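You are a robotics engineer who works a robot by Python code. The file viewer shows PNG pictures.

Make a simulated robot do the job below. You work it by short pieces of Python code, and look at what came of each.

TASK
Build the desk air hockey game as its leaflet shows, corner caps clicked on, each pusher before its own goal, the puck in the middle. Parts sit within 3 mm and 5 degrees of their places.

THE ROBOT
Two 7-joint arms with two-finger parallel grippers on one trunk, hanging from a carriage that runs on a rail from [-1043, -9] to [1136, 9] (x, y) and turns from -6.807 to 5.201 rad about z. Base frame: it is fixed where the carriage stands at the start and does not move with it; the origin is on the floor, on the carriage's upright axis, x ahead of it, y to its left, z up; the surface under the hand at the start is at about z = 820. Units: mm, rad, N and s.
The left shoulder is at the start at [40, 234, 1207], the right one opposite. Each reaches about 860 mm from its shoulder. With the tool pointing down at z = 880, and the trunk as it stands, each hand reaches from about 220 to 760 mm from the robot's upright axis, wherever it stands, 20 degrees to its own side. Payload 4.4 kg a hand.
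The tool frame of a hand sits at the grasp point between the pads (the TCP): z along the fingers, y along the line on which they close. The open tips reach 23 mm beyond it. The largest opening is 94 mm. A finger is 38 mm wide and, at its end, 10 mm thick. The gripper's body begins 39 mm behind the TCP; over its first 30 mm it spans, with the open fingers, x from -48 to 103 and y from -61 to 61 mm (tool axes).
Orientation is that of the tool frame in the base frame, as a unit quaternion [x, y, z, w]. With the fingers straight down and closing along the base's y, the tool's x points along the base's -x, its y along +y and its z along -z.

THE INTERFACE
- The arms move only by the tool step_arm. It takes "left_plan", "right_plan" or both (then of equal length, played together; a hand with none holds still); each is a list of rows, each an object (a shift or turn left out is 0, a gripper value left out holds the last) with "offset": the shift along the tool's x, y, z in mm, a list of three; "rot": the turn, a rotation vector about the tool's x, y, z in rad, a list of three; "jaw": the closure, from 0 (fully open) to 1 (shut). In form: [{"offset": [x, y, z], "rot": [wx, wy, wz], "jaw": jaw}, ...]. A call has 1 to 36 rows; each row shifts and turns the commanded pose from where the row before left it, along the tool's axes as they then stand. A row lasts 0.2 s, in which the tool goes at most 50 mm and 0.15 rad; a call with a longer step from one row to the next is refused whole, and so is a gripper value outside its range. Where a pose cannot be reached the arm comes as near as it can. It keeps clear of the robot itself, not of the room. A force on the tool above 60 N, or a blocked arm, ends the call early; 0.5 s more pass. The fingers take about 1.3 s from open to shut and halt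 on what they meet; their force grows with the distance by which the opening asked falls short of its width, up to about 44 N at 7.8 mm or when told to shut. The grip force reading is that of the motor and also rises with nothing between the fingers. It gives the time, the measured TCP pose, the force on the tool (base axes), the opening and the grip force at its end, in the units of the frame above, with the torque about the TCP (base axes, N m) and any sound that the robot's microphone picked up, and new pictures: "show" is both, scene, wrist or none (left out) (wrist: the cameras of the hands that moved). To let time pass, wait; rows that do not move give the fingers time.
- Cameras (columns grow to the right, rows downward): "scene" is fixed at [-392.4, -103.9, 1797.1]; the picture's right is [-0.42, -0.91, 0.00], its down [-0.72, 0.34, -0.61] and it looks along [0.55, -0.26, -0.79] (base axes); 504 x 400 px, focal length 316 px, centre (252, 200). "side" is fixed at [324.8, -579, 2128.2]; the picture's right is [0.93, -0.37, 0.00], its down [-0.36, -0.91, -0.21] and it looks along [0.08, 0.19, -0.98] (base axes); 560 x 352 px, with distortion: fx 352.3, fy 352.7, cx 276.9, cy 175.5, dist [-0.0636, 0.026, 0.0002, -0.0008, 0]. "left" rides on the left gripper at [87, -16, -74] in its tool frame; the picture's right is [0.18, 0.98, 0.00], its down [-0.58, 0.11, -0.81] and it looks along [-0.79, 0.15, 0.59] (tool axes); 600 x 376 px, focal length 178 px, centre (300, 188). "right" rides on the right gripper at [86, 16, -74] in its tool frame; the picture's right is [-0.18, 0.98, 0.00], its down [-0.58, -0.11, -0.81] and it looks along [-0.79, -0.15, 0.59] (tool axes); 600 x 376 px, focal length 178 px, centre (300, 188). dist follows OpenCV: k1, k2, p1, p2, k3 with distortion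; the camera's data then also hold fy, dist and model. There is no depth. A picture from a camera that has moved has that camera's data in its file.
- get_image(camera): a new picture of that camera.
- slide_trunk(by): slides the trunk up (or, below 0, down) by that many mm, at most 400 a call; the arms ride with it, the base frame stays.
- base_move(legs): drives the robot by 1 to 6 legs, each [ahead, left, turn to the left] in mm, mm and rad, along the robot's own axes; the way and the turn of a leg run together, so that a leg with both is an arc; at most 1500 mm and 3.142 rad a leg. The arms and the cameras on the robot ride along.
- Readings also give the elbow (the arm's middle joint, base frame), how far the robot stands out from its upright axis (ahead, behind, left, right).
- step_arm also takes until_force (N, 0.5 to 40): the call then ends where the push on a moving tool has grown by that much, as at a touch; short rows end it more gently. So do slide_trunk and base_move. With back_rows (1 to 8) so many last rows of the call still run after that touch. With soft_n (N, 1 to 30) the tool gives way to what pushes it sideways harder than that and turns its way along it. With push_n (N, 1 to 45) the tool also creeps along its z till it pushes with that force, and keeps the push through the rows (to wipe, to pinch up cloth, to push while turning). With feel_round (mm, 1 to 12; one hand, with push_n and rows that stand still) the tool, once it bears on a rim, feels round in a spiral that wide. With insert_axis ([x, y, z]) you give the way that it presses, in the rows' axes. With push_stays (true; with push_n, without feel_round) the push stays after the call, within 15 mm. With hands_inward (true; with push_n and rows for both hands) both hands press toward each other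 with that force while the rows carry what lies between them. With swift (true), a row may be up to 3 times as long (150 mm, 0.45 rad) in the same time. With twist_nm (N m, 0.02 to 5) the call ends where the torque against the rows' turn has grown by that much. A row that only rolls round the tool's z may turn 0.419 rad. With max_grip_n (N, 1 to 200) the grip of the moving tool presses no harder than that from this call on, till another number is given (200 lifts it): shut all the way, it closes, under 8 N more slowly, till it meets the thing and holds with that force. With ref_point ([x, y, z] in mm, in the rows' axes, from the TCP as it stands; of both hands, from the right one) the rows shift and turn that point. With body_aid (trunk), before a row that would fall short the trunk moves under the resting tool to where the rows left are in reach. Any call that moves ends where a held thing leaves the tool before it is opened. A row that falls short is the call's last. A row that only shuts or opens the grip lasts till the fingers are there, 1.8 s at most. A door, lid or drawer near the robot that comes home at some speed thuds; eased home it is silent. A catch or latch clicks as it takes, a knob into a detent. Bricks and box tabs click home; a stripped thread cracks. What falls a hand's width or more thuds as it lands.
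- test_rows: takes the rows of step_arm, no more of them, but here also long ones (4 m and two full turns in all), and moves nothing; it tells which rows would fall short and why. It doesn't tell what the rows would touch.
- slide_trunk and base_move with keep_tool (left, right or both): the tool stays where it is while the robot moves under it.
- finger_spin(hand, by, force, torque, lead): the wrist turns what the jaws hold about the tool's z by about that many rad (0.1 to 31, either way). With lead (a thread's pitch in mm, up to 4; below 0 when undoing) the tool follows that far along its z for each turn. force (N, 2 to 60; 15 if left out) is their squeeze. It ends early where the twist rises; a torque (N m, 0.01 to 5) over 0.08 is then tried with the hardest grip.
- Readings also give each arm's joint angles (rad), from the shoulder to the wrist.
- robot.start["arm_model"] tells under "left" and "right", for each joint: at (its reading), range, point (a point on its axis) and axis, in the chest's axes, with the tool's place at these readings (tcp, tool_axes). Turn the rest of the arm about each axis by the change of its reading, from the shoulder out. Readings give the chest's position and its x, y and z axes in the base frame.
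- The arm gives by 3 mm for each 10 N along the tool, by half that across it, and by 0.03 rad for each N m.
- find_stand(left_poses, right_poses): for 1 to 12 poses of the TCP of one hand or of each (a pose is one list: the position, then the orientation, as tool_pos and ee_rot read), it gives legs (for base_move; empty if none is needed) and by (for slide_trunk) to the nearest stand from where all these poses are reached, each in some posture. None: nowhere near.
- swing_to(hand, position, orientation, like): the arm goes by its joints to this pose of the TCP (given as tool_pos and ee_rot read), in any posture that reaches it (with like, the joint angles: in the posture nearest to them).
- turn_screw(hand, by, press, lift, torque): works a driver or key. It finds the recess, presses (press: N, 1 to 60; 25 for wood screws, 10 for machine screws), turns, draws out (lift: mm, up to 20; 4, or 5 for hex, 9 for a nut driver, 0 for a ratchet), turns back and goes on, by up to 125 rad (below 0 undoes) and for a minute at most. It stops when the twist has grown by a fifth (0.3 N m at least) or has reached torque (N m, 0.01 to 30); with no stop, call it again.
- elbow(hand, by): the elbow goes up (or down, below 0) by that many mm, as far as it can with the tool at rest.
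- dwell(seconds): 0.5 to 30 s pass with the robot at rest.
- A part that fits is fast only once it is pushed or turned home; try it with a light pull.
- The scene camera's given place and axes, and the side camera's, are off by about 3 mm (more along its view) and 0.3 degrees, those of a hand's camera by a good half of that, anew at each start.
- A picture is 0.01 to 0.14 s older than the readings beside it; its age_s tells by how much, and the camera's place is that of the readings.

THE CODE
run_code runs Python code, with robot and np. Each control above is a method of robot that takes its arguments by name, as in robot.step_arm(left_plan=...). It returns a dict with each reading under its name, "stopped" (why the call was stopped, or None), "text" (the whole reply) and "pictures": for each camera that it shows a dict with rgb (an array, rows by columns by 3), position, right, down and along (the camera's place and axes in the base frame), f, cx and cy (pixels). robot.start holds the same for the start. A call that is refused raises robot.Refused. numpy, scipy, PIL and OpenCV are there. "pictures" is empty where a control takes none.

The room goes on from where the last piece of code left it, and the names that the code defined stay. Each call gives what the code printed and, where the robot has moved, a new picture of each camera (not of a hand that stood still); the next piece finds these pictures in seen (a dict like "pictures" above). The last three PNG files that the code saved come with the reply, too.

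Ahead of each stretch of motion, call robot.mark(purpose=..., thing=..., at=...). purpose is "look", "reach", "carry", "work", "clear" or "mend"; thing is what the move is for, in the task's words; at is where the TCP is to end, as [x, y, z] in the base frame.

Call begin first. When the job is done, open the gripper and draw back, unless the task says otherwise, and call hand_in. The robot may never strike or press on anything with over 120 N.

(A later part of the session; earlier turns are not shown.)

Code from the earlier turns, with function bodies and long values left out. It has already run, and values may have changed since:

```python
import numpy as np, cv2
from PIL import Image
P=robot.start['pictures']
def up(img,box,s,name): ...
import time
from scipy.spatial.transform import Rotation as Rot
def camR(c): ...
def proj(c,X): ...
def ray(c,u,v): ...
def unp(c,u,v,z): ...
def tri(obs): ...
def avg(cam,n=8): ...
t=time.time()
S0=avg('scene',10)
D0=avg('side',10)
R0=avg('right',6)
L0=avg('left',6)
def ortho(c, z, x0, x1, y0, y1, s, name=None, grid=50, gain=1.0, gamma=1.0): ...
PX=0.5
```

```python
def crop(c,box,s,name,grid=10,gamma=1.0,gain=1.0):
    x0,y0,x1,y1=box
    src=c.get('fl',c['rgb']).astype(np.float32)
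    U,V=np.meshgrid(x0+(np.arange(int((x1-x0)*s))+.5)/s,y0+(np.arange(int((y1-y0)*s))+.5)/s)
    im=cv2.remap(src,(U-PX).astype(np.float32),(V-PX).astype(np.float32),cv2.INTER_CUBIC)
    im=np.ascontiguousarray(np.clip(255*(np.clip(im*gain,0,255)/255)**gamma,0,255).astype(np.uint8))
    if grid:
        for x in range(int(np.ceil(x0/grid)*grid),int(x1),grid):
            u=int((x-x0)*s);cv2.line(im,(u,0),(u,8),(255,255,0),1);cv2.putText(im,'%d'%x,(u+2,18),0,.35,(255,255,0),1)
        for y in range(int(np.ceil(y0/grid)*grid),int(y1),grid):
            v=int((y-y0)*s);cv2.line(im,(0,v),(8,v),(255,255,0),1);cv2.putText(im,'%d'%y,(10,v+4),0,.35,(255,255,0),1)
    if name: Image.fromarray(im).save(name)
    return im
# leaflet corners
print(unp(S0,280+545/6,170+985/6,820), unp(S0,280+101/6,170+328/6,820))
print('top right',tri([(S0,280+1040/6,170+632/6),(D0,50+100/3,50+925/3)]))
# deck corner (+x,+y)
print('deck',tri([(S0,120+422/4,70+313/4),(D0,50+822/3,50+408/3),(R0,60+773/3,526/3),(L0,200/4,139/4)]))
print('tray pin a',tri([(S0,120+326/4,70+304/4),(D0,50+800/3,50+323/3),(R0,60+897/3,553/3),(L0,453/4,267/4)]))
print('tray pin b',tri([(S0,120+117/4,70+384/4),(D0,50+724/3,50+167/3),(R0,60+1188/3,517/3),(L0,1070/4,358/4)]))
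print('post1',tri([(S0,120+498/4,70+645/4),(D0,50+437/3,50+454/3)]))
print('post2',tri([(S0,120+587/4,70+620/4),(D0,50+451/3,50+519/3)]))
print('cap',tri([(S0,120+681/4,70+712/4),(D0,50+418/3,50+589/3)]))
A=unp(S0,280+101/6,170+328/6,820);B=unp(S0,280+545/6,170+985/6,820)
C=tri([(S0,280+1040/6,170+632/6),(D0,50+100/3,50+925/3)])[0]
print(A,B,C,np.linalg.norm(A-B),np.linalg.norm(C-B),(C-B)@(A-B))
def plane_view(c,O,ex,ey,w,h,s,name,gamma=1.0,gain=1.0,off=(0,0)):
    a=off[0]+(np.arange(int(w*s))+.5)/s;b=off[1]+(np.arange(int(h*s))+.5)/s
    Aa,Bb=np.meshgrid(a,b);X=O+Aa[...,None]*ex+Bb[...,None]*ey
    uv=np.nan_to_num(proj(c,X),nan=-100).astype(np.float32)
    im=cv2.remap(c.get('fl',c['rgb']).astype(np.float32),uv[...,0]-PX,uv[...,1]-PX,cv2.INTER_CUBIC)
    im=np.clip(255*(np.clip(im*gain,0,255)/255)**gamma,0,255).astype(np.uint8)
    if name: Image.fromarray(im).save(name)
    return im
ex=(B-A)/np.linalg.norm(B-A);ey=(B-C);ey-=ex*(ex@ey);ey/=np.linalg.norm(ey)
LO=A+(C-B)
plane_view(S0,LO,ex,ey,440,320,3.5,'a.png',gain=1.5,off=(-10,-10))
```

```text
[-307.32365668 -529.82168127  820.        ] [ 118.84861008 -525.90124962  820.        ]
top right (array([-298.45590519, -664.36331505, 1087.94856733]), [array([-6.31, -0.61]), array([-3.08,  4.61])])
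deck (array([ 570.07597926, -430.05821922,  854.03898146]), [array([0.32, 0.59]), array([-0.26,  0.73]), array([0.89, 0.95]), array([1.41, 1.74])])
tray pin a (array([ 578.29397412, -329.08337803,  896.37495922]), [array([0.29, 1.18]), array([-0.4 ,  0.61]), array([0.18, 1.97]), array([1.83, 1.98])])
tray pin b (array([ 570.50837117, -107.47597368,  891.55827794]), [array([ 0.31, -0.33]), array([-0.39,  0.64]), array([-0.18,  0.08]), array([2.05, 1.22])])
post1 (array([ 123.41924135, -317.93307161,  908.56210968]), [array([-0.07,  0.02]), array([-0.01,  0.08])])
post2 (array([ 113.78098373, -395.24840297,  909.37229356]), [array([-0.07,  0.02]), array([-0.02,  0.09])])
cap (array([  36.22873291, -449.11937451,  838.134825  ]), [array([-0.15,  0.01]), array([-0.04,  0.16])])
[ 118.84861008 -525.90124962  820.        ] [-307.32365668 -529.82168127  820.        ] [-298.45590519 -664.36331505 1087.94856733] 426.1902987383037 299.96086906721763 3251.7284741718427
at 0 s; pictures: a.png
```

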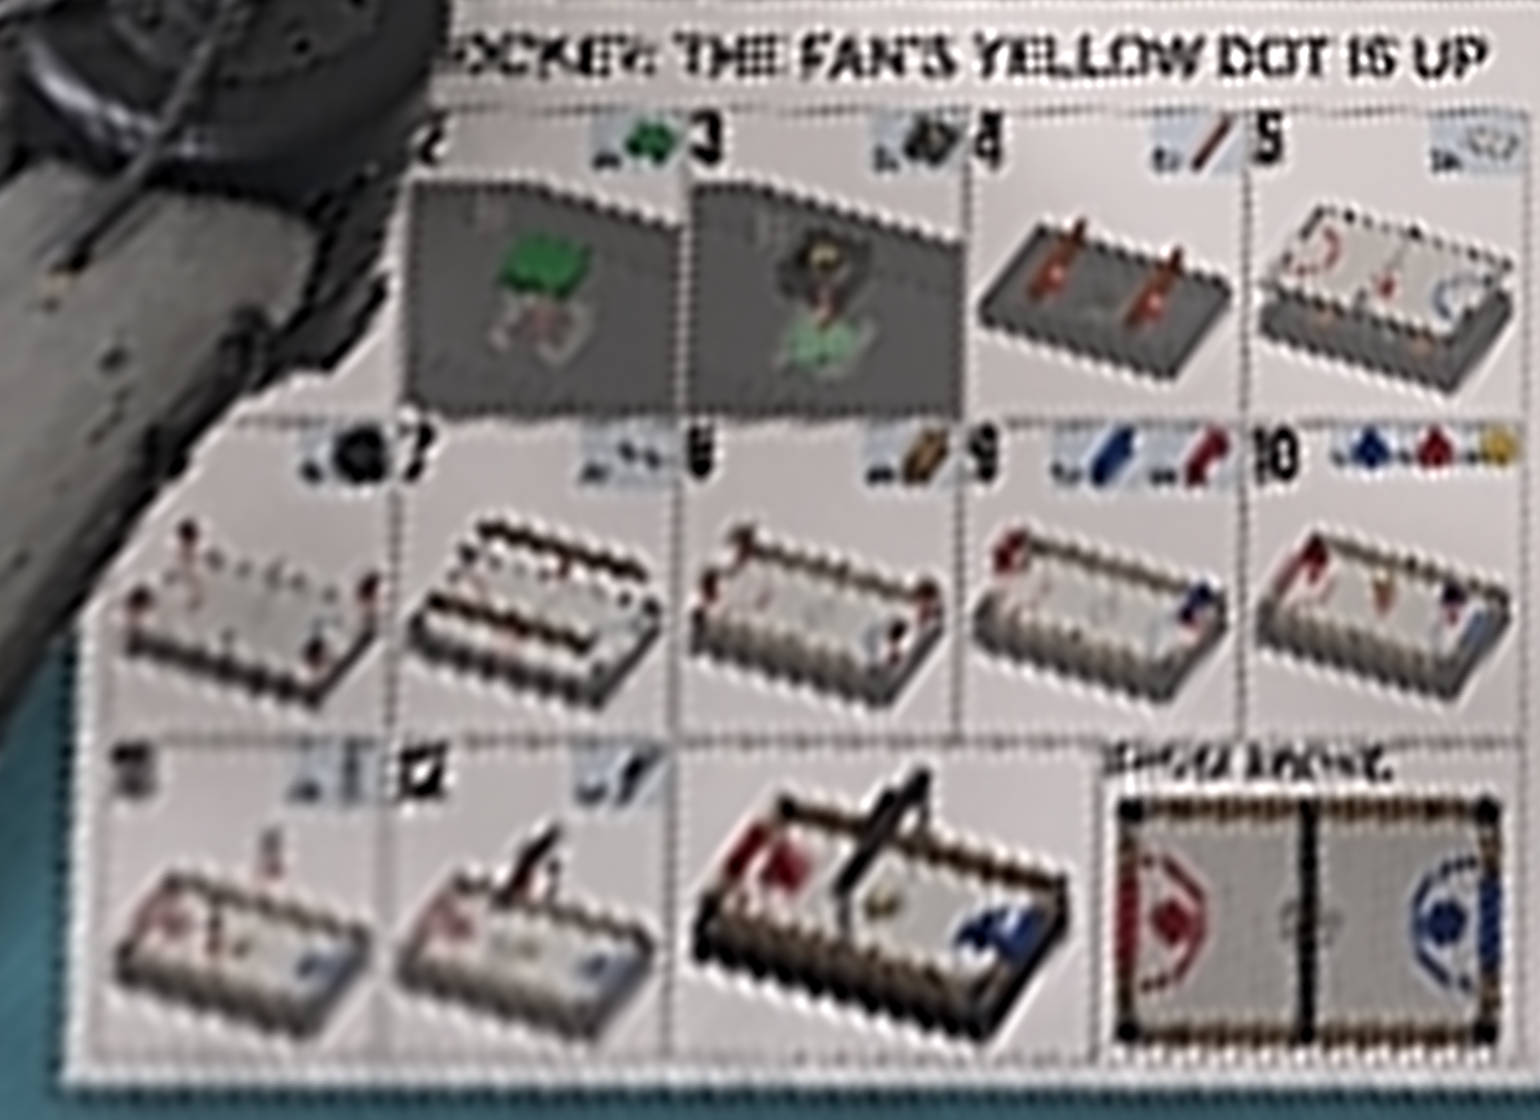

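```python
print('wall base',unp(S0,370,370,0),unp(S0,388,398,0))
AM=robot.start['arm_model']
def fk(h,q):
    m=AM[h];T=np.eye(4);pts=[]
    for i in range(7):
        a=np.array(m['axis'][i]);a=a/np.linalg.norm(a);p=np.array(m['point'][i])
        pts.append((T@np.r_[p,1])[:3])
        Rm=Rot.from_rotvec(a*(q[i]-m['at'][i])).as_matrix();M=np.eye(4);M[:3,:3]=Rm;M[:3,3]=p-Rm@p;T=T@M
    return (T@np.r_[m['tcp'],1])[:3],T[:3,:3]@np.array(m['tool_axes']).T,np.array(pts)
for h in('left','right'):
    p,Rm,pts=fk(h,AM[h]['at']);print(p,np.linalg.norm(pts[3]-pts[1]),np.linalg.norm(pts[5]-pts[3]))
    print(h,'zero',np.round(fk(h,np.zeros(7))[2]),np.round(fk(h,np.zeros(7))[0]),np.round(fk(h,np.zeros(7))[1],2))
def Rdown(psi):
    # tool pointing down; psi = heading that the camera looks toward (tool -x), base frame, rad
    x=-np.array([np.cos(psi),np.sin(psi),0]);z=np.array([0,0,-1.]);return np.array([x,np.cross(z,x),z]).T
def quat(Rm): return Rot.from_matrix(Rm).as_quat().tolist()
ST=robot.start
def pose(h,r=None):
    r=r or ST
    return np.array(r[h+'_tool_pos'],float),Rot.from_quat(r[h+'_ee_rot']).as_matrix()
def hyp(h,p,Rm,x0,hd,dz):
    Z=Rot.from_euler('z',-hd).as_matrix()
    pp=Z@(np.array(p,float)-[x0,0,0])-[0,0,dz];return list(map(float,pp))+quat(Z@Rm)
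rad=np.radians
r=robot.find_stand(right_poses=[hyp('right',[390,-225,850],Rdown(0),390,-np.pi/2,220)]);print(r)
```

```text
wall base [-374.01226473 -773.89504683    0.        ] [-508.84871421 -776.4052325     0.        ]
[513.5 -66.6 -94.3] 375.7697699389881 327.0054892505629
left zero [[  40.  161.    0.]
 [  40.  234.    0.]
 [  40.  234. -112.]
 [  71.  234. -374.]
 [  40.  234. -479.]
 [  40.  234. -700.]
 [  40.  234. -755.]] [  40.  235. -862.] [[-1. -0.  0.]
 [-0.  1.  0.]
 [-0.  0. -1.]]
[ 278.3 -428.1 -111.5] 375.8056678657201 326.9929204126597
right zero [[  40. -161.    0.]
 [  40. -234.    0.]
 [  40. -234. -112.]
 [  71. -234. -375.]
 [  40. -234. -479.]
 [  40. -234. -700.]
 [  40. -234. -755.]] [  40. -234. -862.] [[-1. -0. -0.]
 [-0.  1.  0.]
 [ 0.  0. -1.]]
{'stopped': None, 'text': 'legs: []\nby: 0.0', 'legs': [], 'by': 0.0, 'pictures': {}}
at 0 s; pictures: scene, side
```

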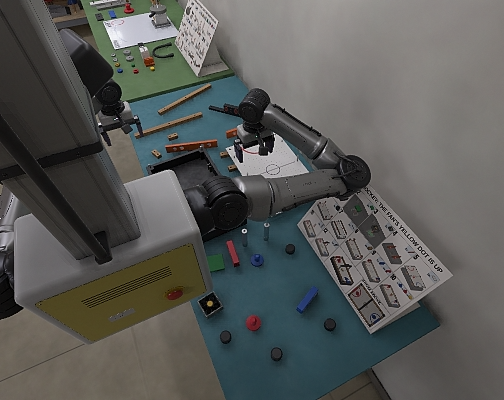

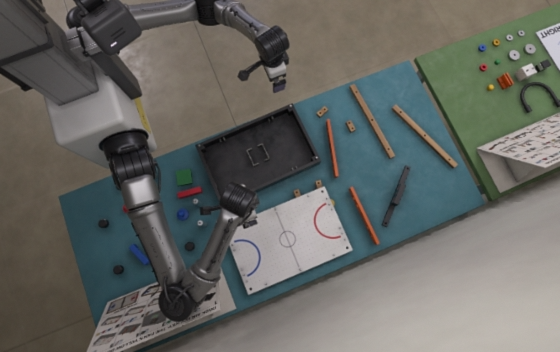

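```python
def ok(h,p,psi,x0,hd,dz):
    r=robot.find_stand(**{h+'_poses':[hyp(h,p,Rdown(rad(psi)),x0,hd,dz)]})
    return r.get('legs')==[] and r.get('by')==0
tests=[('right',[200,-120,900],-90),('right',[385,-107,900],0),('right',[385,-107,990],0),('right',[385,-107,900],-90),('left',[385,-107,900],180),('left',[570,-107,900],-90),('left',[500,-220,870],-90),
('right',[95,-195,845],0),('right',[-25,-130,845],0),('right',[-240,-435,845],-90),('right',[-240,-250,845],-90),('left',[1030,-388,845],-70),('left',[820,-560,870],-140),('left',[672,-580,860],-90),
('right',[375,-672,880],-90),('left',[375,-437,880],-90),('left',[570,-553,875],180),('right',[182,-556,875],0)]
t=time.time()
for dz in (60,140,220):
    print(dz,[int(ok(h,p,psi,390,-np.pi/2,dz)) for h,p,psi in tests],time.time()-t)
```

```text
60 [0, 1, 0, 1, 1, 0, 1, 1, 1, 0, 1, 0, 0, 0, 0, 1, 1, 1] 3.296834707260132
140 [1, 1, 0, 1, 1, 1, 1, 1, 1, 0, 1, 0, 0, 0, 0, 1, 0, 0] 6.450481653213501
220 [1, 1, 1, 1, 1, 1, 1, 1, 1, 0, 0, 0, 0, 0, 0, 0, 0, 0] 9.877099752426147
at 0 s; pictures: scene, side
```

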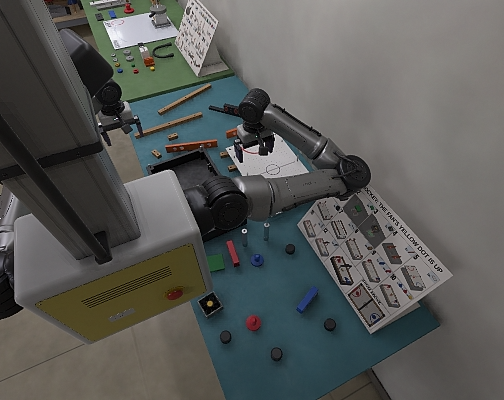

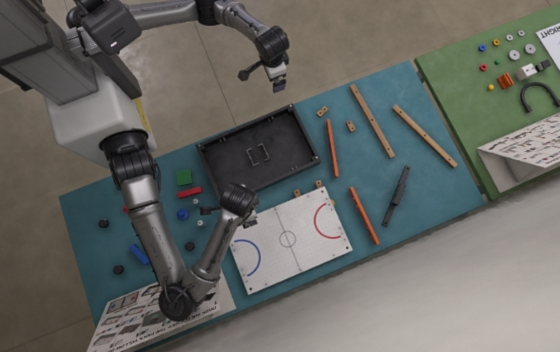

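```python
Rn=Rdown(-np.pi/2)
print(robot.find_stand(left_poses=[[800,-500,900]+quat(Rn),[570,-553,900]+quat(Rn)],right_poses=[[-20,-450,900]+quat(Rn),[182,-556,900]+quat(Rn)])['text'])
print(robot.find_stand(left_poses=[[1030,-388,900]+quat(Rn),[672,-580,900]+quat(Rn)],right_poses=[[300,-556,900]+quat(Rn)])['text'])
help(robot.base_move); help(robot.mark)
```

```text
legs: [[367.0, 3.0, 0.0], [0.0, 0.0, -1.571]]
by: 0.0
legs: [[442.0, 3.6, 0.0], [0.0, 0.0, -1.571]]
by: 0.0
Help on function call in module __main__:

call(**given)

Help on function call in module __main__:

call(**given)
at 0 s; pictures: scene, side
```

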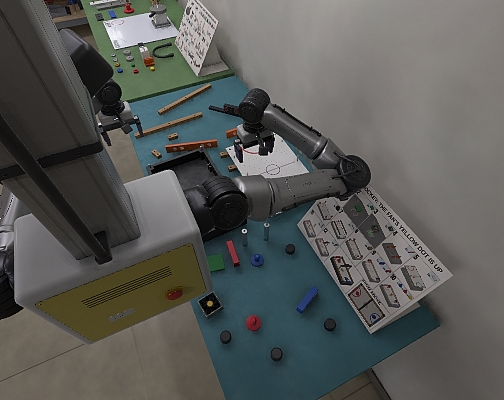

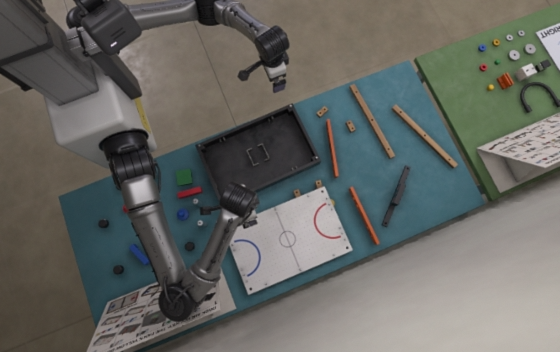

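```python
def show(r,hs=('left','right')):
    print('t',r.get('time_s'),'stopped:',r.get('stopped'))
    for h in hs:
        if h+'_tool_pos' in r:
            Rm=Rot.from_quat(r[h+'_ee_rot']).as_matrix()
            print(' ',h,r[h+'_tool_pos'],'psi %.2f'%np.degrees(np.arctan2(-Rm[1,0],-Rm[0,0])),'z',np.round(Rm[:,2],3),'F',r.get(h+'_ft_force'),'T',r.get(h+'_wrist_torque'),'w',r.get(h+'_grip_width'),'g',r.get(h+'_gripper_force'))
            print('     q',r.get(h+'_joint angles'),'elbow',r.get(h+'_elbow'))
    known=('time_s','left_','right_','trunk travel','robot x','stands out','chest ')
    for l in r['text'].split('\n'):
        if not l.startswith(known): print('  >',l)
    print('  chest',r.get('chest position'),r.get('robot x, y, heading'))
robot.mark(purpose='reach',thing='green pad and tray',at=[-43,-278,1245])
ST=robot.slide_trunk(by=150); show(ST)
ST=robot.base_move(legs=[[385,3,0],[0,0,-1.571]]); show(ST)
S1=avg('scene',8); D1=avg('side',8); R1=avg('right',4); L1=avg('left',4)
plane_view(S1,LO,ex,ey,440,320,3.5,'a.png',gain=1.5,off=(-10,-10))
ortho(D1,820,-400,700,-750,-50,1.4,'b.png',gamma=.8)
```

```text
t 2.4 stopped: None
  left [513.8, -66.5, 1262.0] psi 0.11 z [-0.     0.002 -1.   ] F [0.9, 0.2, 0.5] T [0.04, 0.0, 0.0] w 94.0 g 0.0
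     q [1.367, 0.024, -1.091, 1.457, 1.288, -2.007, 1.321] elbow [412.2, 214.0, 1293.2]
  right [277.3, -428.0, 1243.1] psi 0.11 z [ 0.  0. -1.] F [0.8, -0.4, -0.5] T [-0.03, -0.01, -0.04] w 94.2 g 0.0
     q [-0.36, 1.304, 0.71, 2.414, 1.655, -1.981, 0.719] elbow [36.1, -602.0, 1271.3]
  chest [-0.5, 0.4, 1355.6] [-3.0, 1.7, 0.0]
t 8.5 stopped: None
  left [336.2, -511.0, 1263.2] psi -88.62 z [ 0.001  0.001 -1.   ] F [-0.5, 0.2, 1.0] T [0.04, 0.0, 0.01] w 94.0 g 0.0
     q [1.367, 0.023, -1.091, 1.456, 1.288, -2.009, 1.319] elbow [614.8, -402.8, 1293.9]
  right [-30.1, -285.0, 1244.0] psi -88.54 z [ 0.001 -0.001 -1.   ] F [0.2, -0.5, -0.3] T [0.0, -0.04, 0.03] w 94.2 g 0.1
     q [-0.358, 1.304, 0.712, 2.414, 1.656, -1.983, 0.721] elbow [-209.4, -41.8, 1273.2]
  chest [390.9, 2.7, 1355.1] [389.4, -0.4, -1.546]
at 9 s; pictures: scene, right, left, side, a.png, b.png
```

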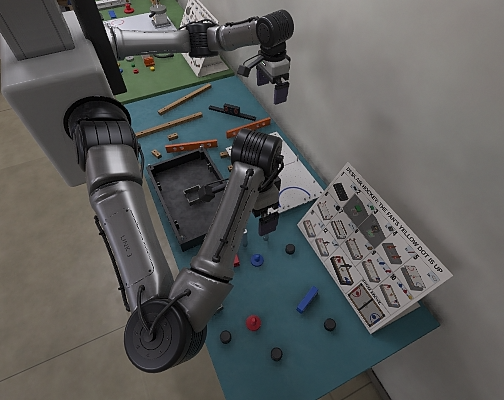

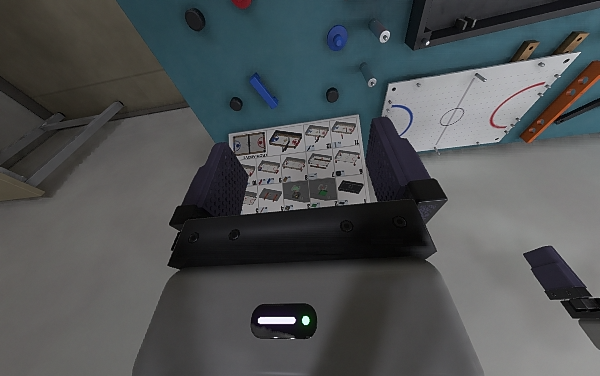

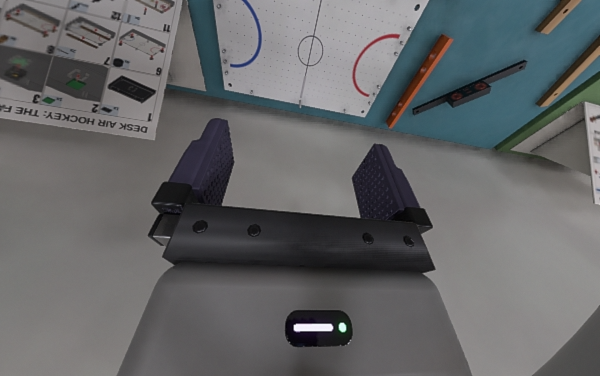

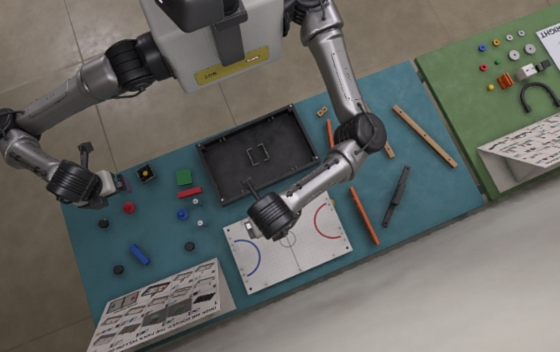

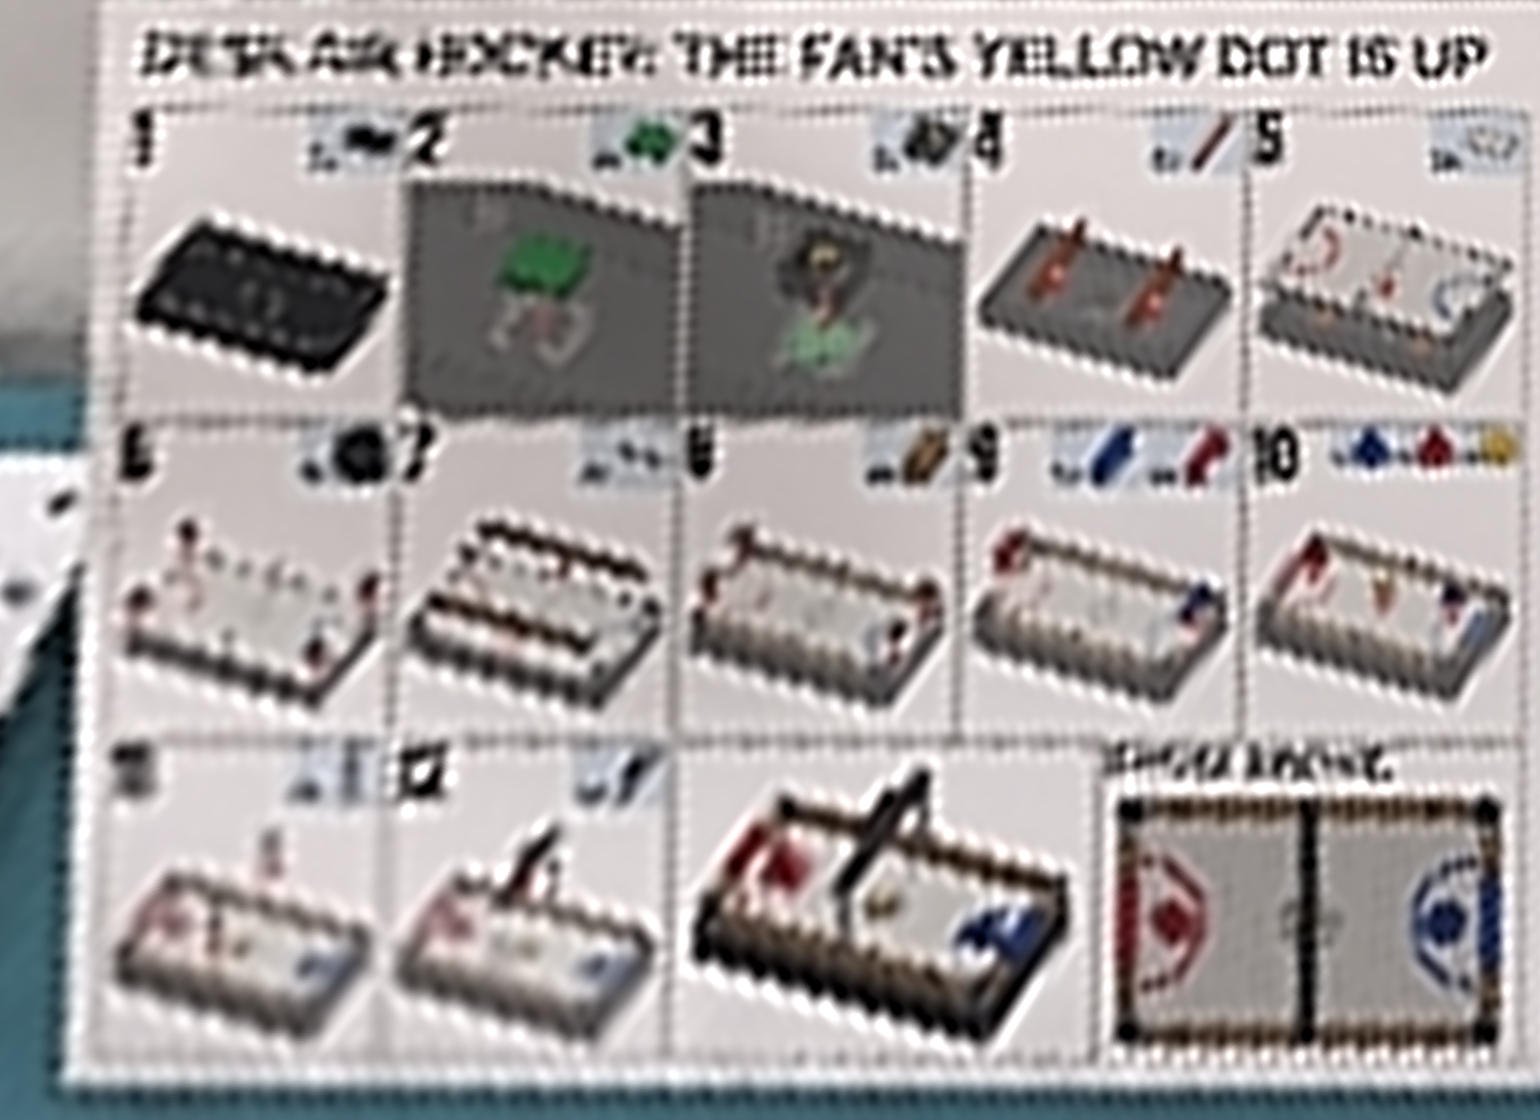

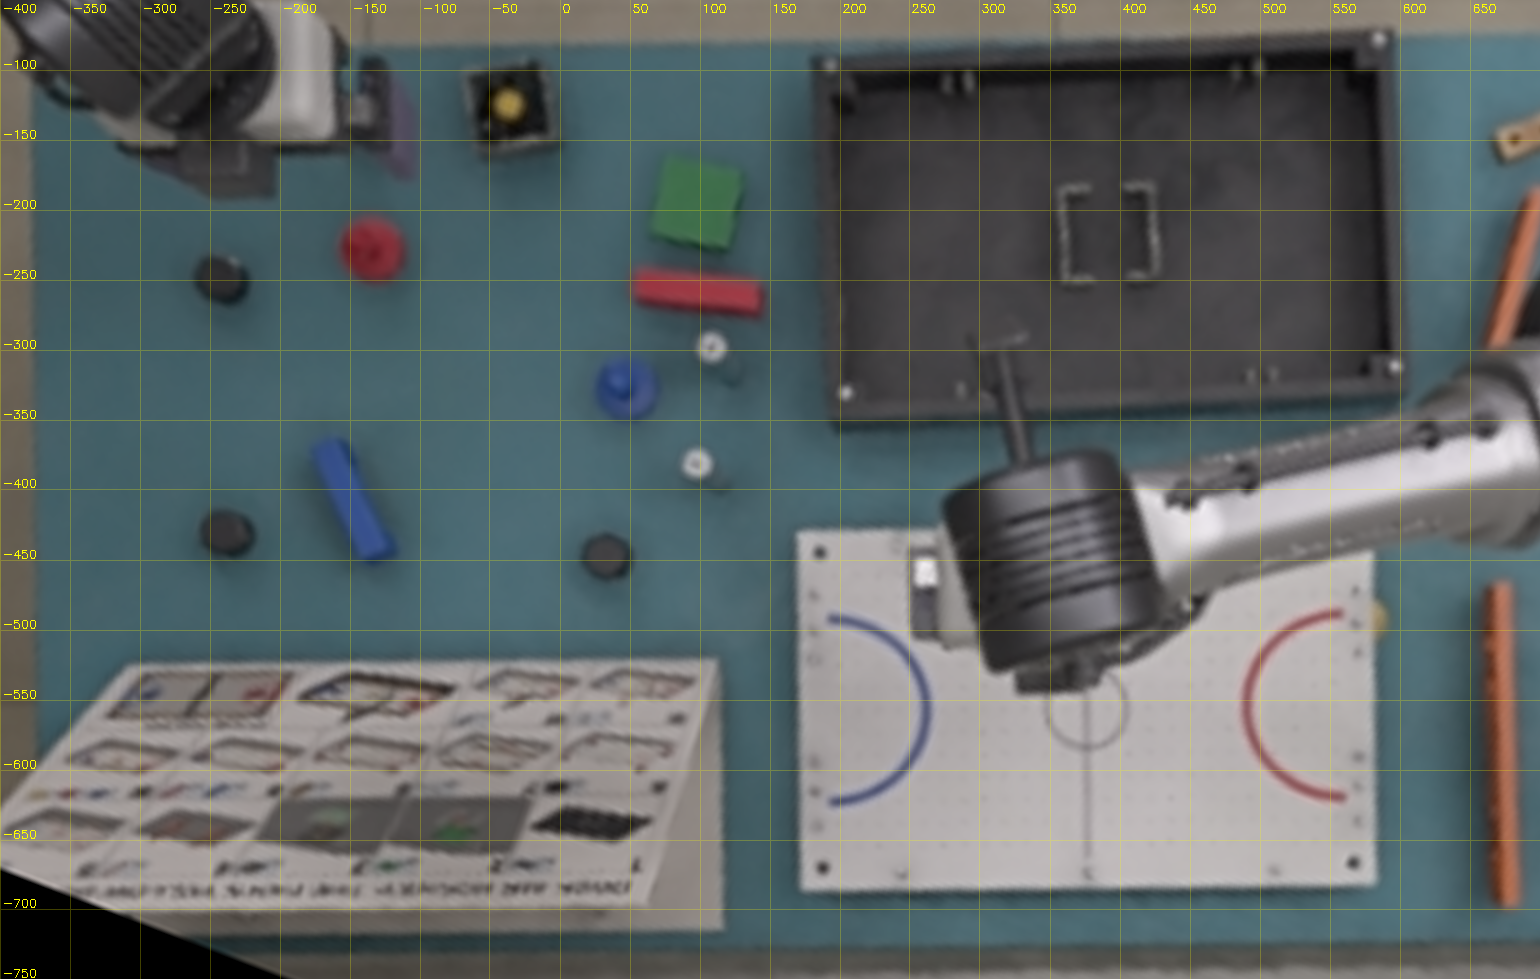

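```python
from scipy.spatial.transform import Slerp
u,v=proj(D1,[62,-697,820])
TL=tri([(L1,155,141),(D1,u,v),(S1,348,162)]);print(TL)
CAM={}
for h,c in(('left',L1),('right',R1)):
    p,Rm=pose(h); CAM[h]=(Rm.T@(c['position']-p), camR(c)@Rm); print(h,CAM[h])
def vcam(h,p,Rm):
    t,Rc=CAM[h];A=Rc@Rm.T
    return dict(position=np.array(p)+Rm@t,right=A[0],down=A[1],along=A[2],f=177.7,cx=300.,cy=188.)
def path(p0,R0,wps,vmax=45,wmax=0.135,blend=40,acc=(0.35,0.7),dec=(0.25,0.6)):
    """wps: list of (pos,R or None); returns list of (p,R) poses, one a row, corners rounded"""
    Ps=[np.array(p0,float)];Rs=[R0]
    for w in wps:
        Ps.append(np.array(w[0],float));Rs.append(Rs[-1] if w[1] is None else w[1])
    dp=[];dq=[]
    for i in range(len(Ps)-1):
        rv=Rot.from_matrix(Rs[i].T@Rs[i+1]).as_rotvec()
        n=max(np.linalg.norm(Ps[i+1]-Ps[i])/vmax,np.linalg.norm(rv)/wmax);m=max(int(np.ceil(n*40)),1)
        for k in range(m):
            s=k/m;dp.append(Ps[i]+s*(Ps[i+1]-Ps[i]));dq.append(Rot.from_matrix(Rs[i]@Rot.from_rotvec(rv*s).as_matrix()).as_quat())
    dp.append(Ps[-1]);dq.append(Rot.from_matrix(Rs[-1]).as_quat());dp=np.array(dp);dq=np.array(dq)
    for i in range(1,len(dq)):
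        if dq[i]@dq[i-1]<0:dq[i]*=-1
    N=len(dp);W=int(blend/vmax*40)
    if W>0 and len(wps)>1:
        sp=dp.copy();sq=dq.copy()
        for i in range(N):
            w=min(W,i,N-1-i);sp[i]=dp[i-w:i+w+1].mean(0);sq[i]=dq[i-w:i+w+1].mean(0)
        dp,dq=sp,sq/np.linalg.norm(sq,axis=1)[:,None]
    rr=Rot.from_quat(dq)
    ds=np.maximum(np.linalg.norm(np.diff(dp,axis=0),axis=1)/vmax,(rr[:-1].inv()*rr[1:]).magnitude()/wmax)+1e-9
    S=np.r_[0,np.cumsum(ds)];L=S[-1]
    n=1
    while True:
        w=np.ones(n)
        for k,a in enumerate(acc):
            if k<n:w[k]=min(w[k],a)
        for k,a in enumerate(dec):
            if k<n:w[n-1-k]=min(w[n-1-k],a)
        if w.sum()>=L:break
        n+=1
    return (S,dp,rr),np.cumsum(w)/w.sum()
def sample(tr,fr):
    S,dp,rr=tr;s=np.clip(np.array(fr)*S[-1],0,S[-1]);Q=Slerp(S,rr)(s).as_matrix()
    return [(np.array([np.interp(x,S,dp[:,j]) for j in range(3)]),Q[i]) for i,x in enumerate(s)]
def rows(p0,R0,ps):
    out=[];p=np.array(p0,float);Rm=R0
    for q,Q in ps:
        out.append({'offset':(Rm.T@(q-p)).round(3).tolist(),'rot':Rot.from_matrix(Rm.T@Q).as_rotvec().round(5).tolist()});p,Rm=q,Q
    return out
def plan(moves,jaw=None,jaw_at=0,**kw):
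    trs={};best=None
    for h,w in moves.items():
        p0,R0=pose(h);trs[h],fr=path(p0,R0,w,**kw)
        if best is None or len(fr)>len(best):best=fr
    out={}
    for h in moves:
        rs=rows(*pose(h),sample(trs[h],best))
        if jaw and h in jaw: rs[min(jaw_at,len(rs)-1)]['jaw']=float(jaw[h])
        out[h+'_plan']=rs
    return out
def test(pl):
    r=robot.test_rows(**pl);print([len(v) for v in pl.values()],r['text']);return r
def run(pl,quiet=False,**kw):
    global ST
    n=len(next(iter(pl.values())))
    for i in range(0,n,36):
        r=robot.step_arm(**{k:v[i:i+36] for k,v in pl.items()},**kw);ST=dict(ST,**r)
        if r['stopped']:break
    if not quiet: show(r,[k[:-5] for k in pl])
    return r
def Rtilt(psi,t):  # fingers lean by t toward the way the camera looks
    return Rdown(psi)@Rot.from_euler('y',-t).as_matrix()
Rl=Rtilt(rad(-90),rad(27));print(Rl[:,2])
pl_=np.array([-100,-490,1000.]);c=vcam('right',pl_,Rl);print(c['position'])
cor=np.array([[119,-526,820],[-307,-530,820],[TL[0][0]-426,TL[0][1]-4,TL[0][2]],TL[0]])
print(proj(c,cor).round())
nrm=np.cross(cor[1]-cor[0],cor[3]-cor[0]);nrm/=np.linalg.norm(nrm);print(nrm)
for loc in([0,0,23],[-48,0,-39],[-19,50,23]): print((pl_+Rl@np.array(loc)-cor[0])@nrm)
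```

```text
(array([ 114.09878952, -672.56516857, 1089.60265584]), [array([ 1.11, -0.46]), array([-0.7 ,  0.24]), array([ 0.06, -0.37])])
left (array([ 85.15776953, -17.75513164, -74.50664125]), array([[ 1.82734546e-01,  9.83073870e-01,  8.61136690e-04],
       [-5.80723489e-01,  1.08605553e-01, -8.06757115e-01],
       [-7.93305221e-01,  1.46957885e-01,  5.90803712e-01]]))
right (array([ 86.52163991,  15.71661361, -76.2021252 ]), array([[-0.18338236,  0.98304928,  0.00163517],
       [-0.58208315, -0.10729716, -0.80601776],
       [-0.79214427, -0.14875964,  0.59182799]]))
[ 2.77989006e-17 -4.53990500e-01 -8.91006524e-01]
[ -84.28338639 -378.31361346 1028.61658817]
[[547. -56.]
 [126.  58.]
 [204. 261.]
 [479. 248.]]
[-0.00824977  0.87860013  0.47748692]
100.42458739632741
124.3613637070758
89.25688460546692
at 9 s; pictures: none, as the robot has not moved
```

```python
for i in range(3):
    for h in('left','right'):
        r=robot.get_image(camera=h);c=r['pictures'][h]
        print(h,c['position'],c['along'],r.get(h+'_tool_pos'),r.get(h+'_ee_rot'))
print(r['text'])
for h,c in(('left',P['left']),('right',P['right'])):
    p,Rm=pose(h,robot.start); print(h,Rm.T@(c['position']-p), camR(c)@Rm)
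def fkw(h,r):
    p,Rm,pts=fk(h,r[h+'_joint angles']);A=np.array(r['chest axes']).T
    return np.array(r['chest position'])+A@p,A@Rm
for r in(robot.start,ST):
    for h in('left','right'):print(h,fkw(h,r)[0].round(1),r[h+'_tool_pos'])
```

```text
left [ 316.3 -426.4 1337.8] [ 0.1668 -0.7887 -0.5917] None None
right [ -16.7 -198.  1320.1] [-0.1277 -0.7965 -0.5909] None None
left [ 316.3 -426.4 1337.8] [ 0.1668 -0.7887 -0.5917] None None
right [ -16.7 -198.  1320.1] [-0.1277 -0.7965 -0.5909] None None
left [ 316.3 -426.4 1337.8] [ 0.1668 -0.7887 -0.5917] None None
right [ -16.7 -198.  1320.1] [-0.1277 -0.7965 -0.5909] None None
taken
left [ 88.43566953 -17.66952866 -76.83566953] [[ 0.18143344  0.98345967  0.00356656]
 [-0.58212025  0.11034736 -0.80557975]
 [-0.79259083  0.14403042  0.59249083]]
right [ 86.56722683  16.47316723 -75.2       ] [[-1.85465831e-01  9.82731034e-01  1.00000000e-04]
 [-5.81881636e-01 -1.09763982e-01 -8.05900000e-01]
 [-7.91802816e-01 -1.49383903e-01  5.92100000e-01]]
left [ 512.8  -66.9 1113. ] [513.8, -66.0, 1111.5]
right [ 277.7 -427.9 1095.7] [278.2, -427.7, 1094.8]
left [ 336.9 -512.2 1260.6] [336.2, -511.0, 1263.2]
right [ -30.3 -285.5 1243.7] [-30.1, -285.0, 1244.0]
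at 9 s; pictures: none, as the robot has not moved
```

```python
LA=np.array([119,-526,820.]);LO=TL[0].copy();ex=np.array([-1,-0.0083,0.]);ey=LA-LO;ey-=ex*(ex@ey);ey/=np.linalg.norm(ey)
plane_view(L1,LO,ex,ey,300,220,4.5,'a.png',gain=1.4,off=(-10,-10))
plane_view(R1,LO,ex,ey,440,320,3.5,'b.png',gain=1.4,off=(-10,-10))
```

```text
at 9 s; pictures: a.png, b.png
```

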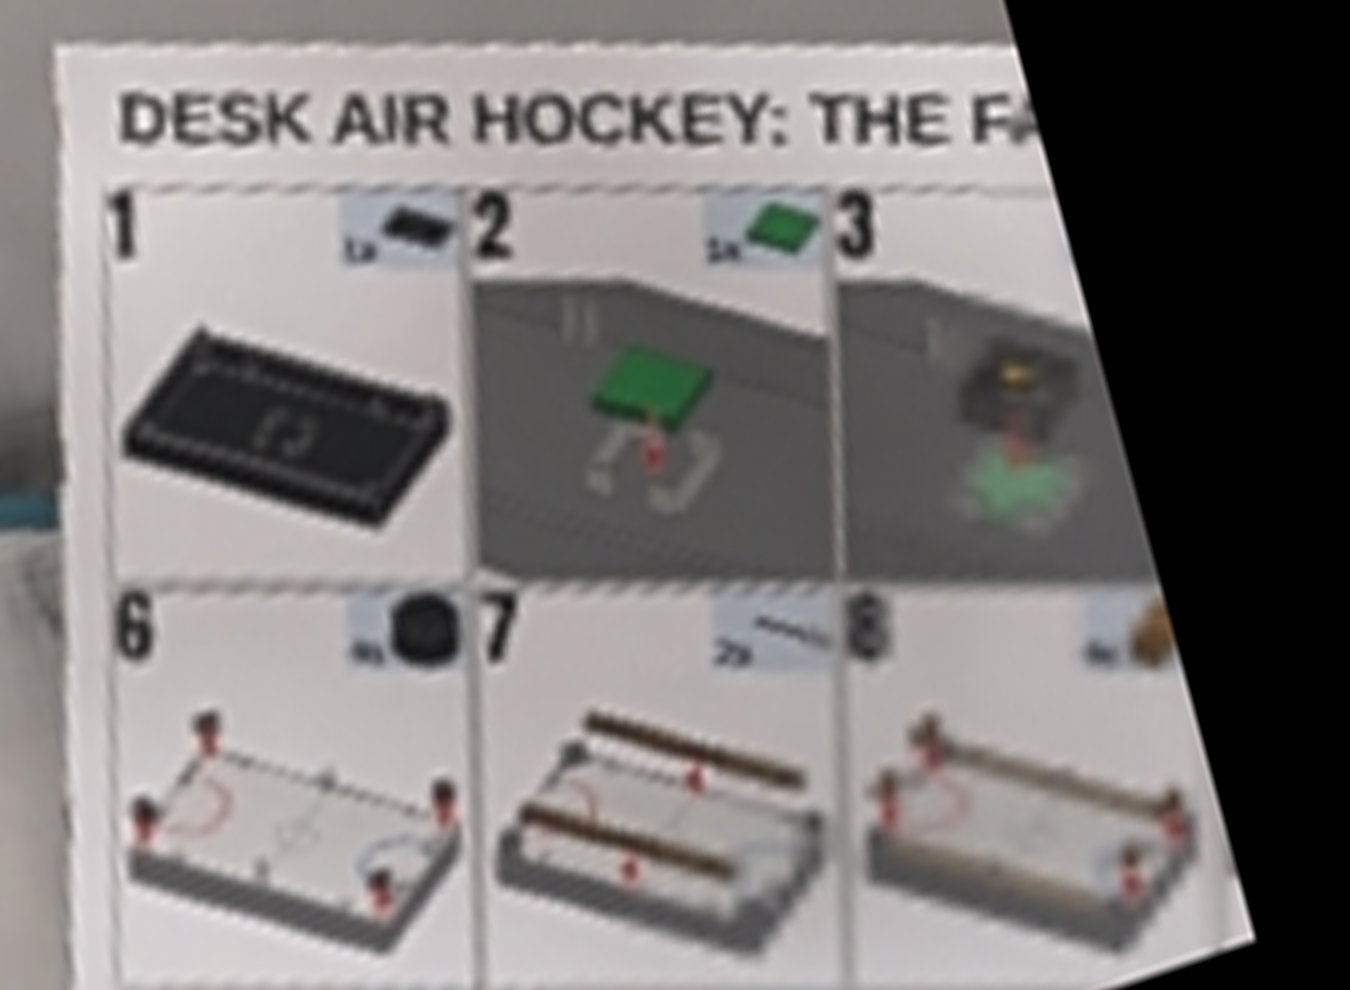

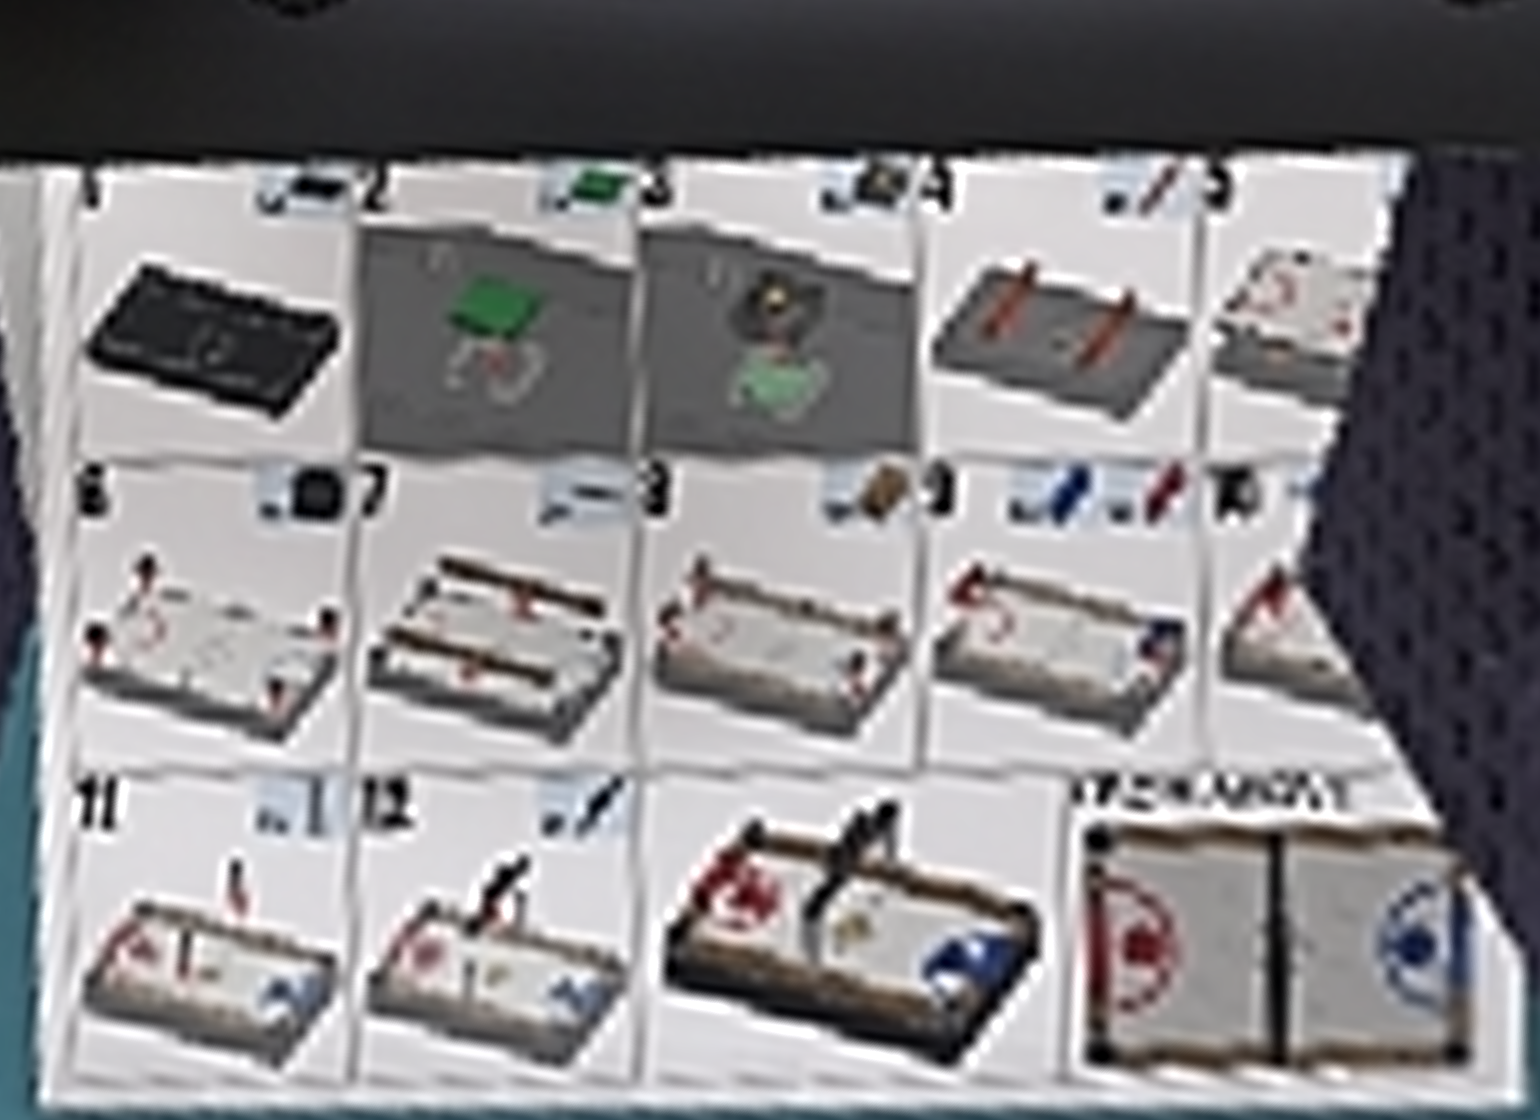

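```python
NOM={'left':np.array([87,-16,-74.]),'right':np.array([86,16,-74.])}
def toolcam(h,c):
    t,Rc=CAM[h];d=dict(c);d.update(position=NOM[h],right=Rc[0],down=Rc[1],along=Rc[2]);return d
def gridded(im,x0,y0,s,g):
    im=np.ascontiguousarray(im);ov=im.copy()
    for x in np.arange(np.ceil(x0/g)*g,x0+im.shape[1]/s,g):
        u=int((x-x0)*s);cv2.line(ov,(u,0),(u,im.shape[0]),(255,255,0),1);cv2.putText(im,'%d'%x,(u+2,12),0,.4,(255,255,0),1)
    for y in np.arange(np.ceil(y0/g)*g,y0+im.shape[0]/s,g):
        v=int((y-y0)*s);cv2.line(ov,(0,v),(im.shape[1],v),(255,255,0),1);cv2.putText(im,'%d'%y,(2,v-2),0,.4,(255,255,0),1)
    return cv2.addWeighted(im,.8,ov,.2,0)
ims=[]
for h,c,yy in(('right',R0,47),('right',R0,-47),('left',L0,47),('left',L0,-47)):
    im=plane_view(toolcam(h,c),np.array([0,yy,0.]),np.array([1,0,0.]),np.array([0,0,1.]),60,80,6,None,gamma=.6,off=(-30,-45))
    ims.append(gridded(im,-30,-45,6,10))
Image.fromarray(np.hstack(ims)).save('a.png')
crop(R0,(380,50,470,130),12,'b.png',gamma=.7)
ortho(D1,838,330,450,-280,-160,8,'c.png',grid=10,gamma=.7)
```

```text
at 9 s; pictures: a.png, b.png, c.png
```

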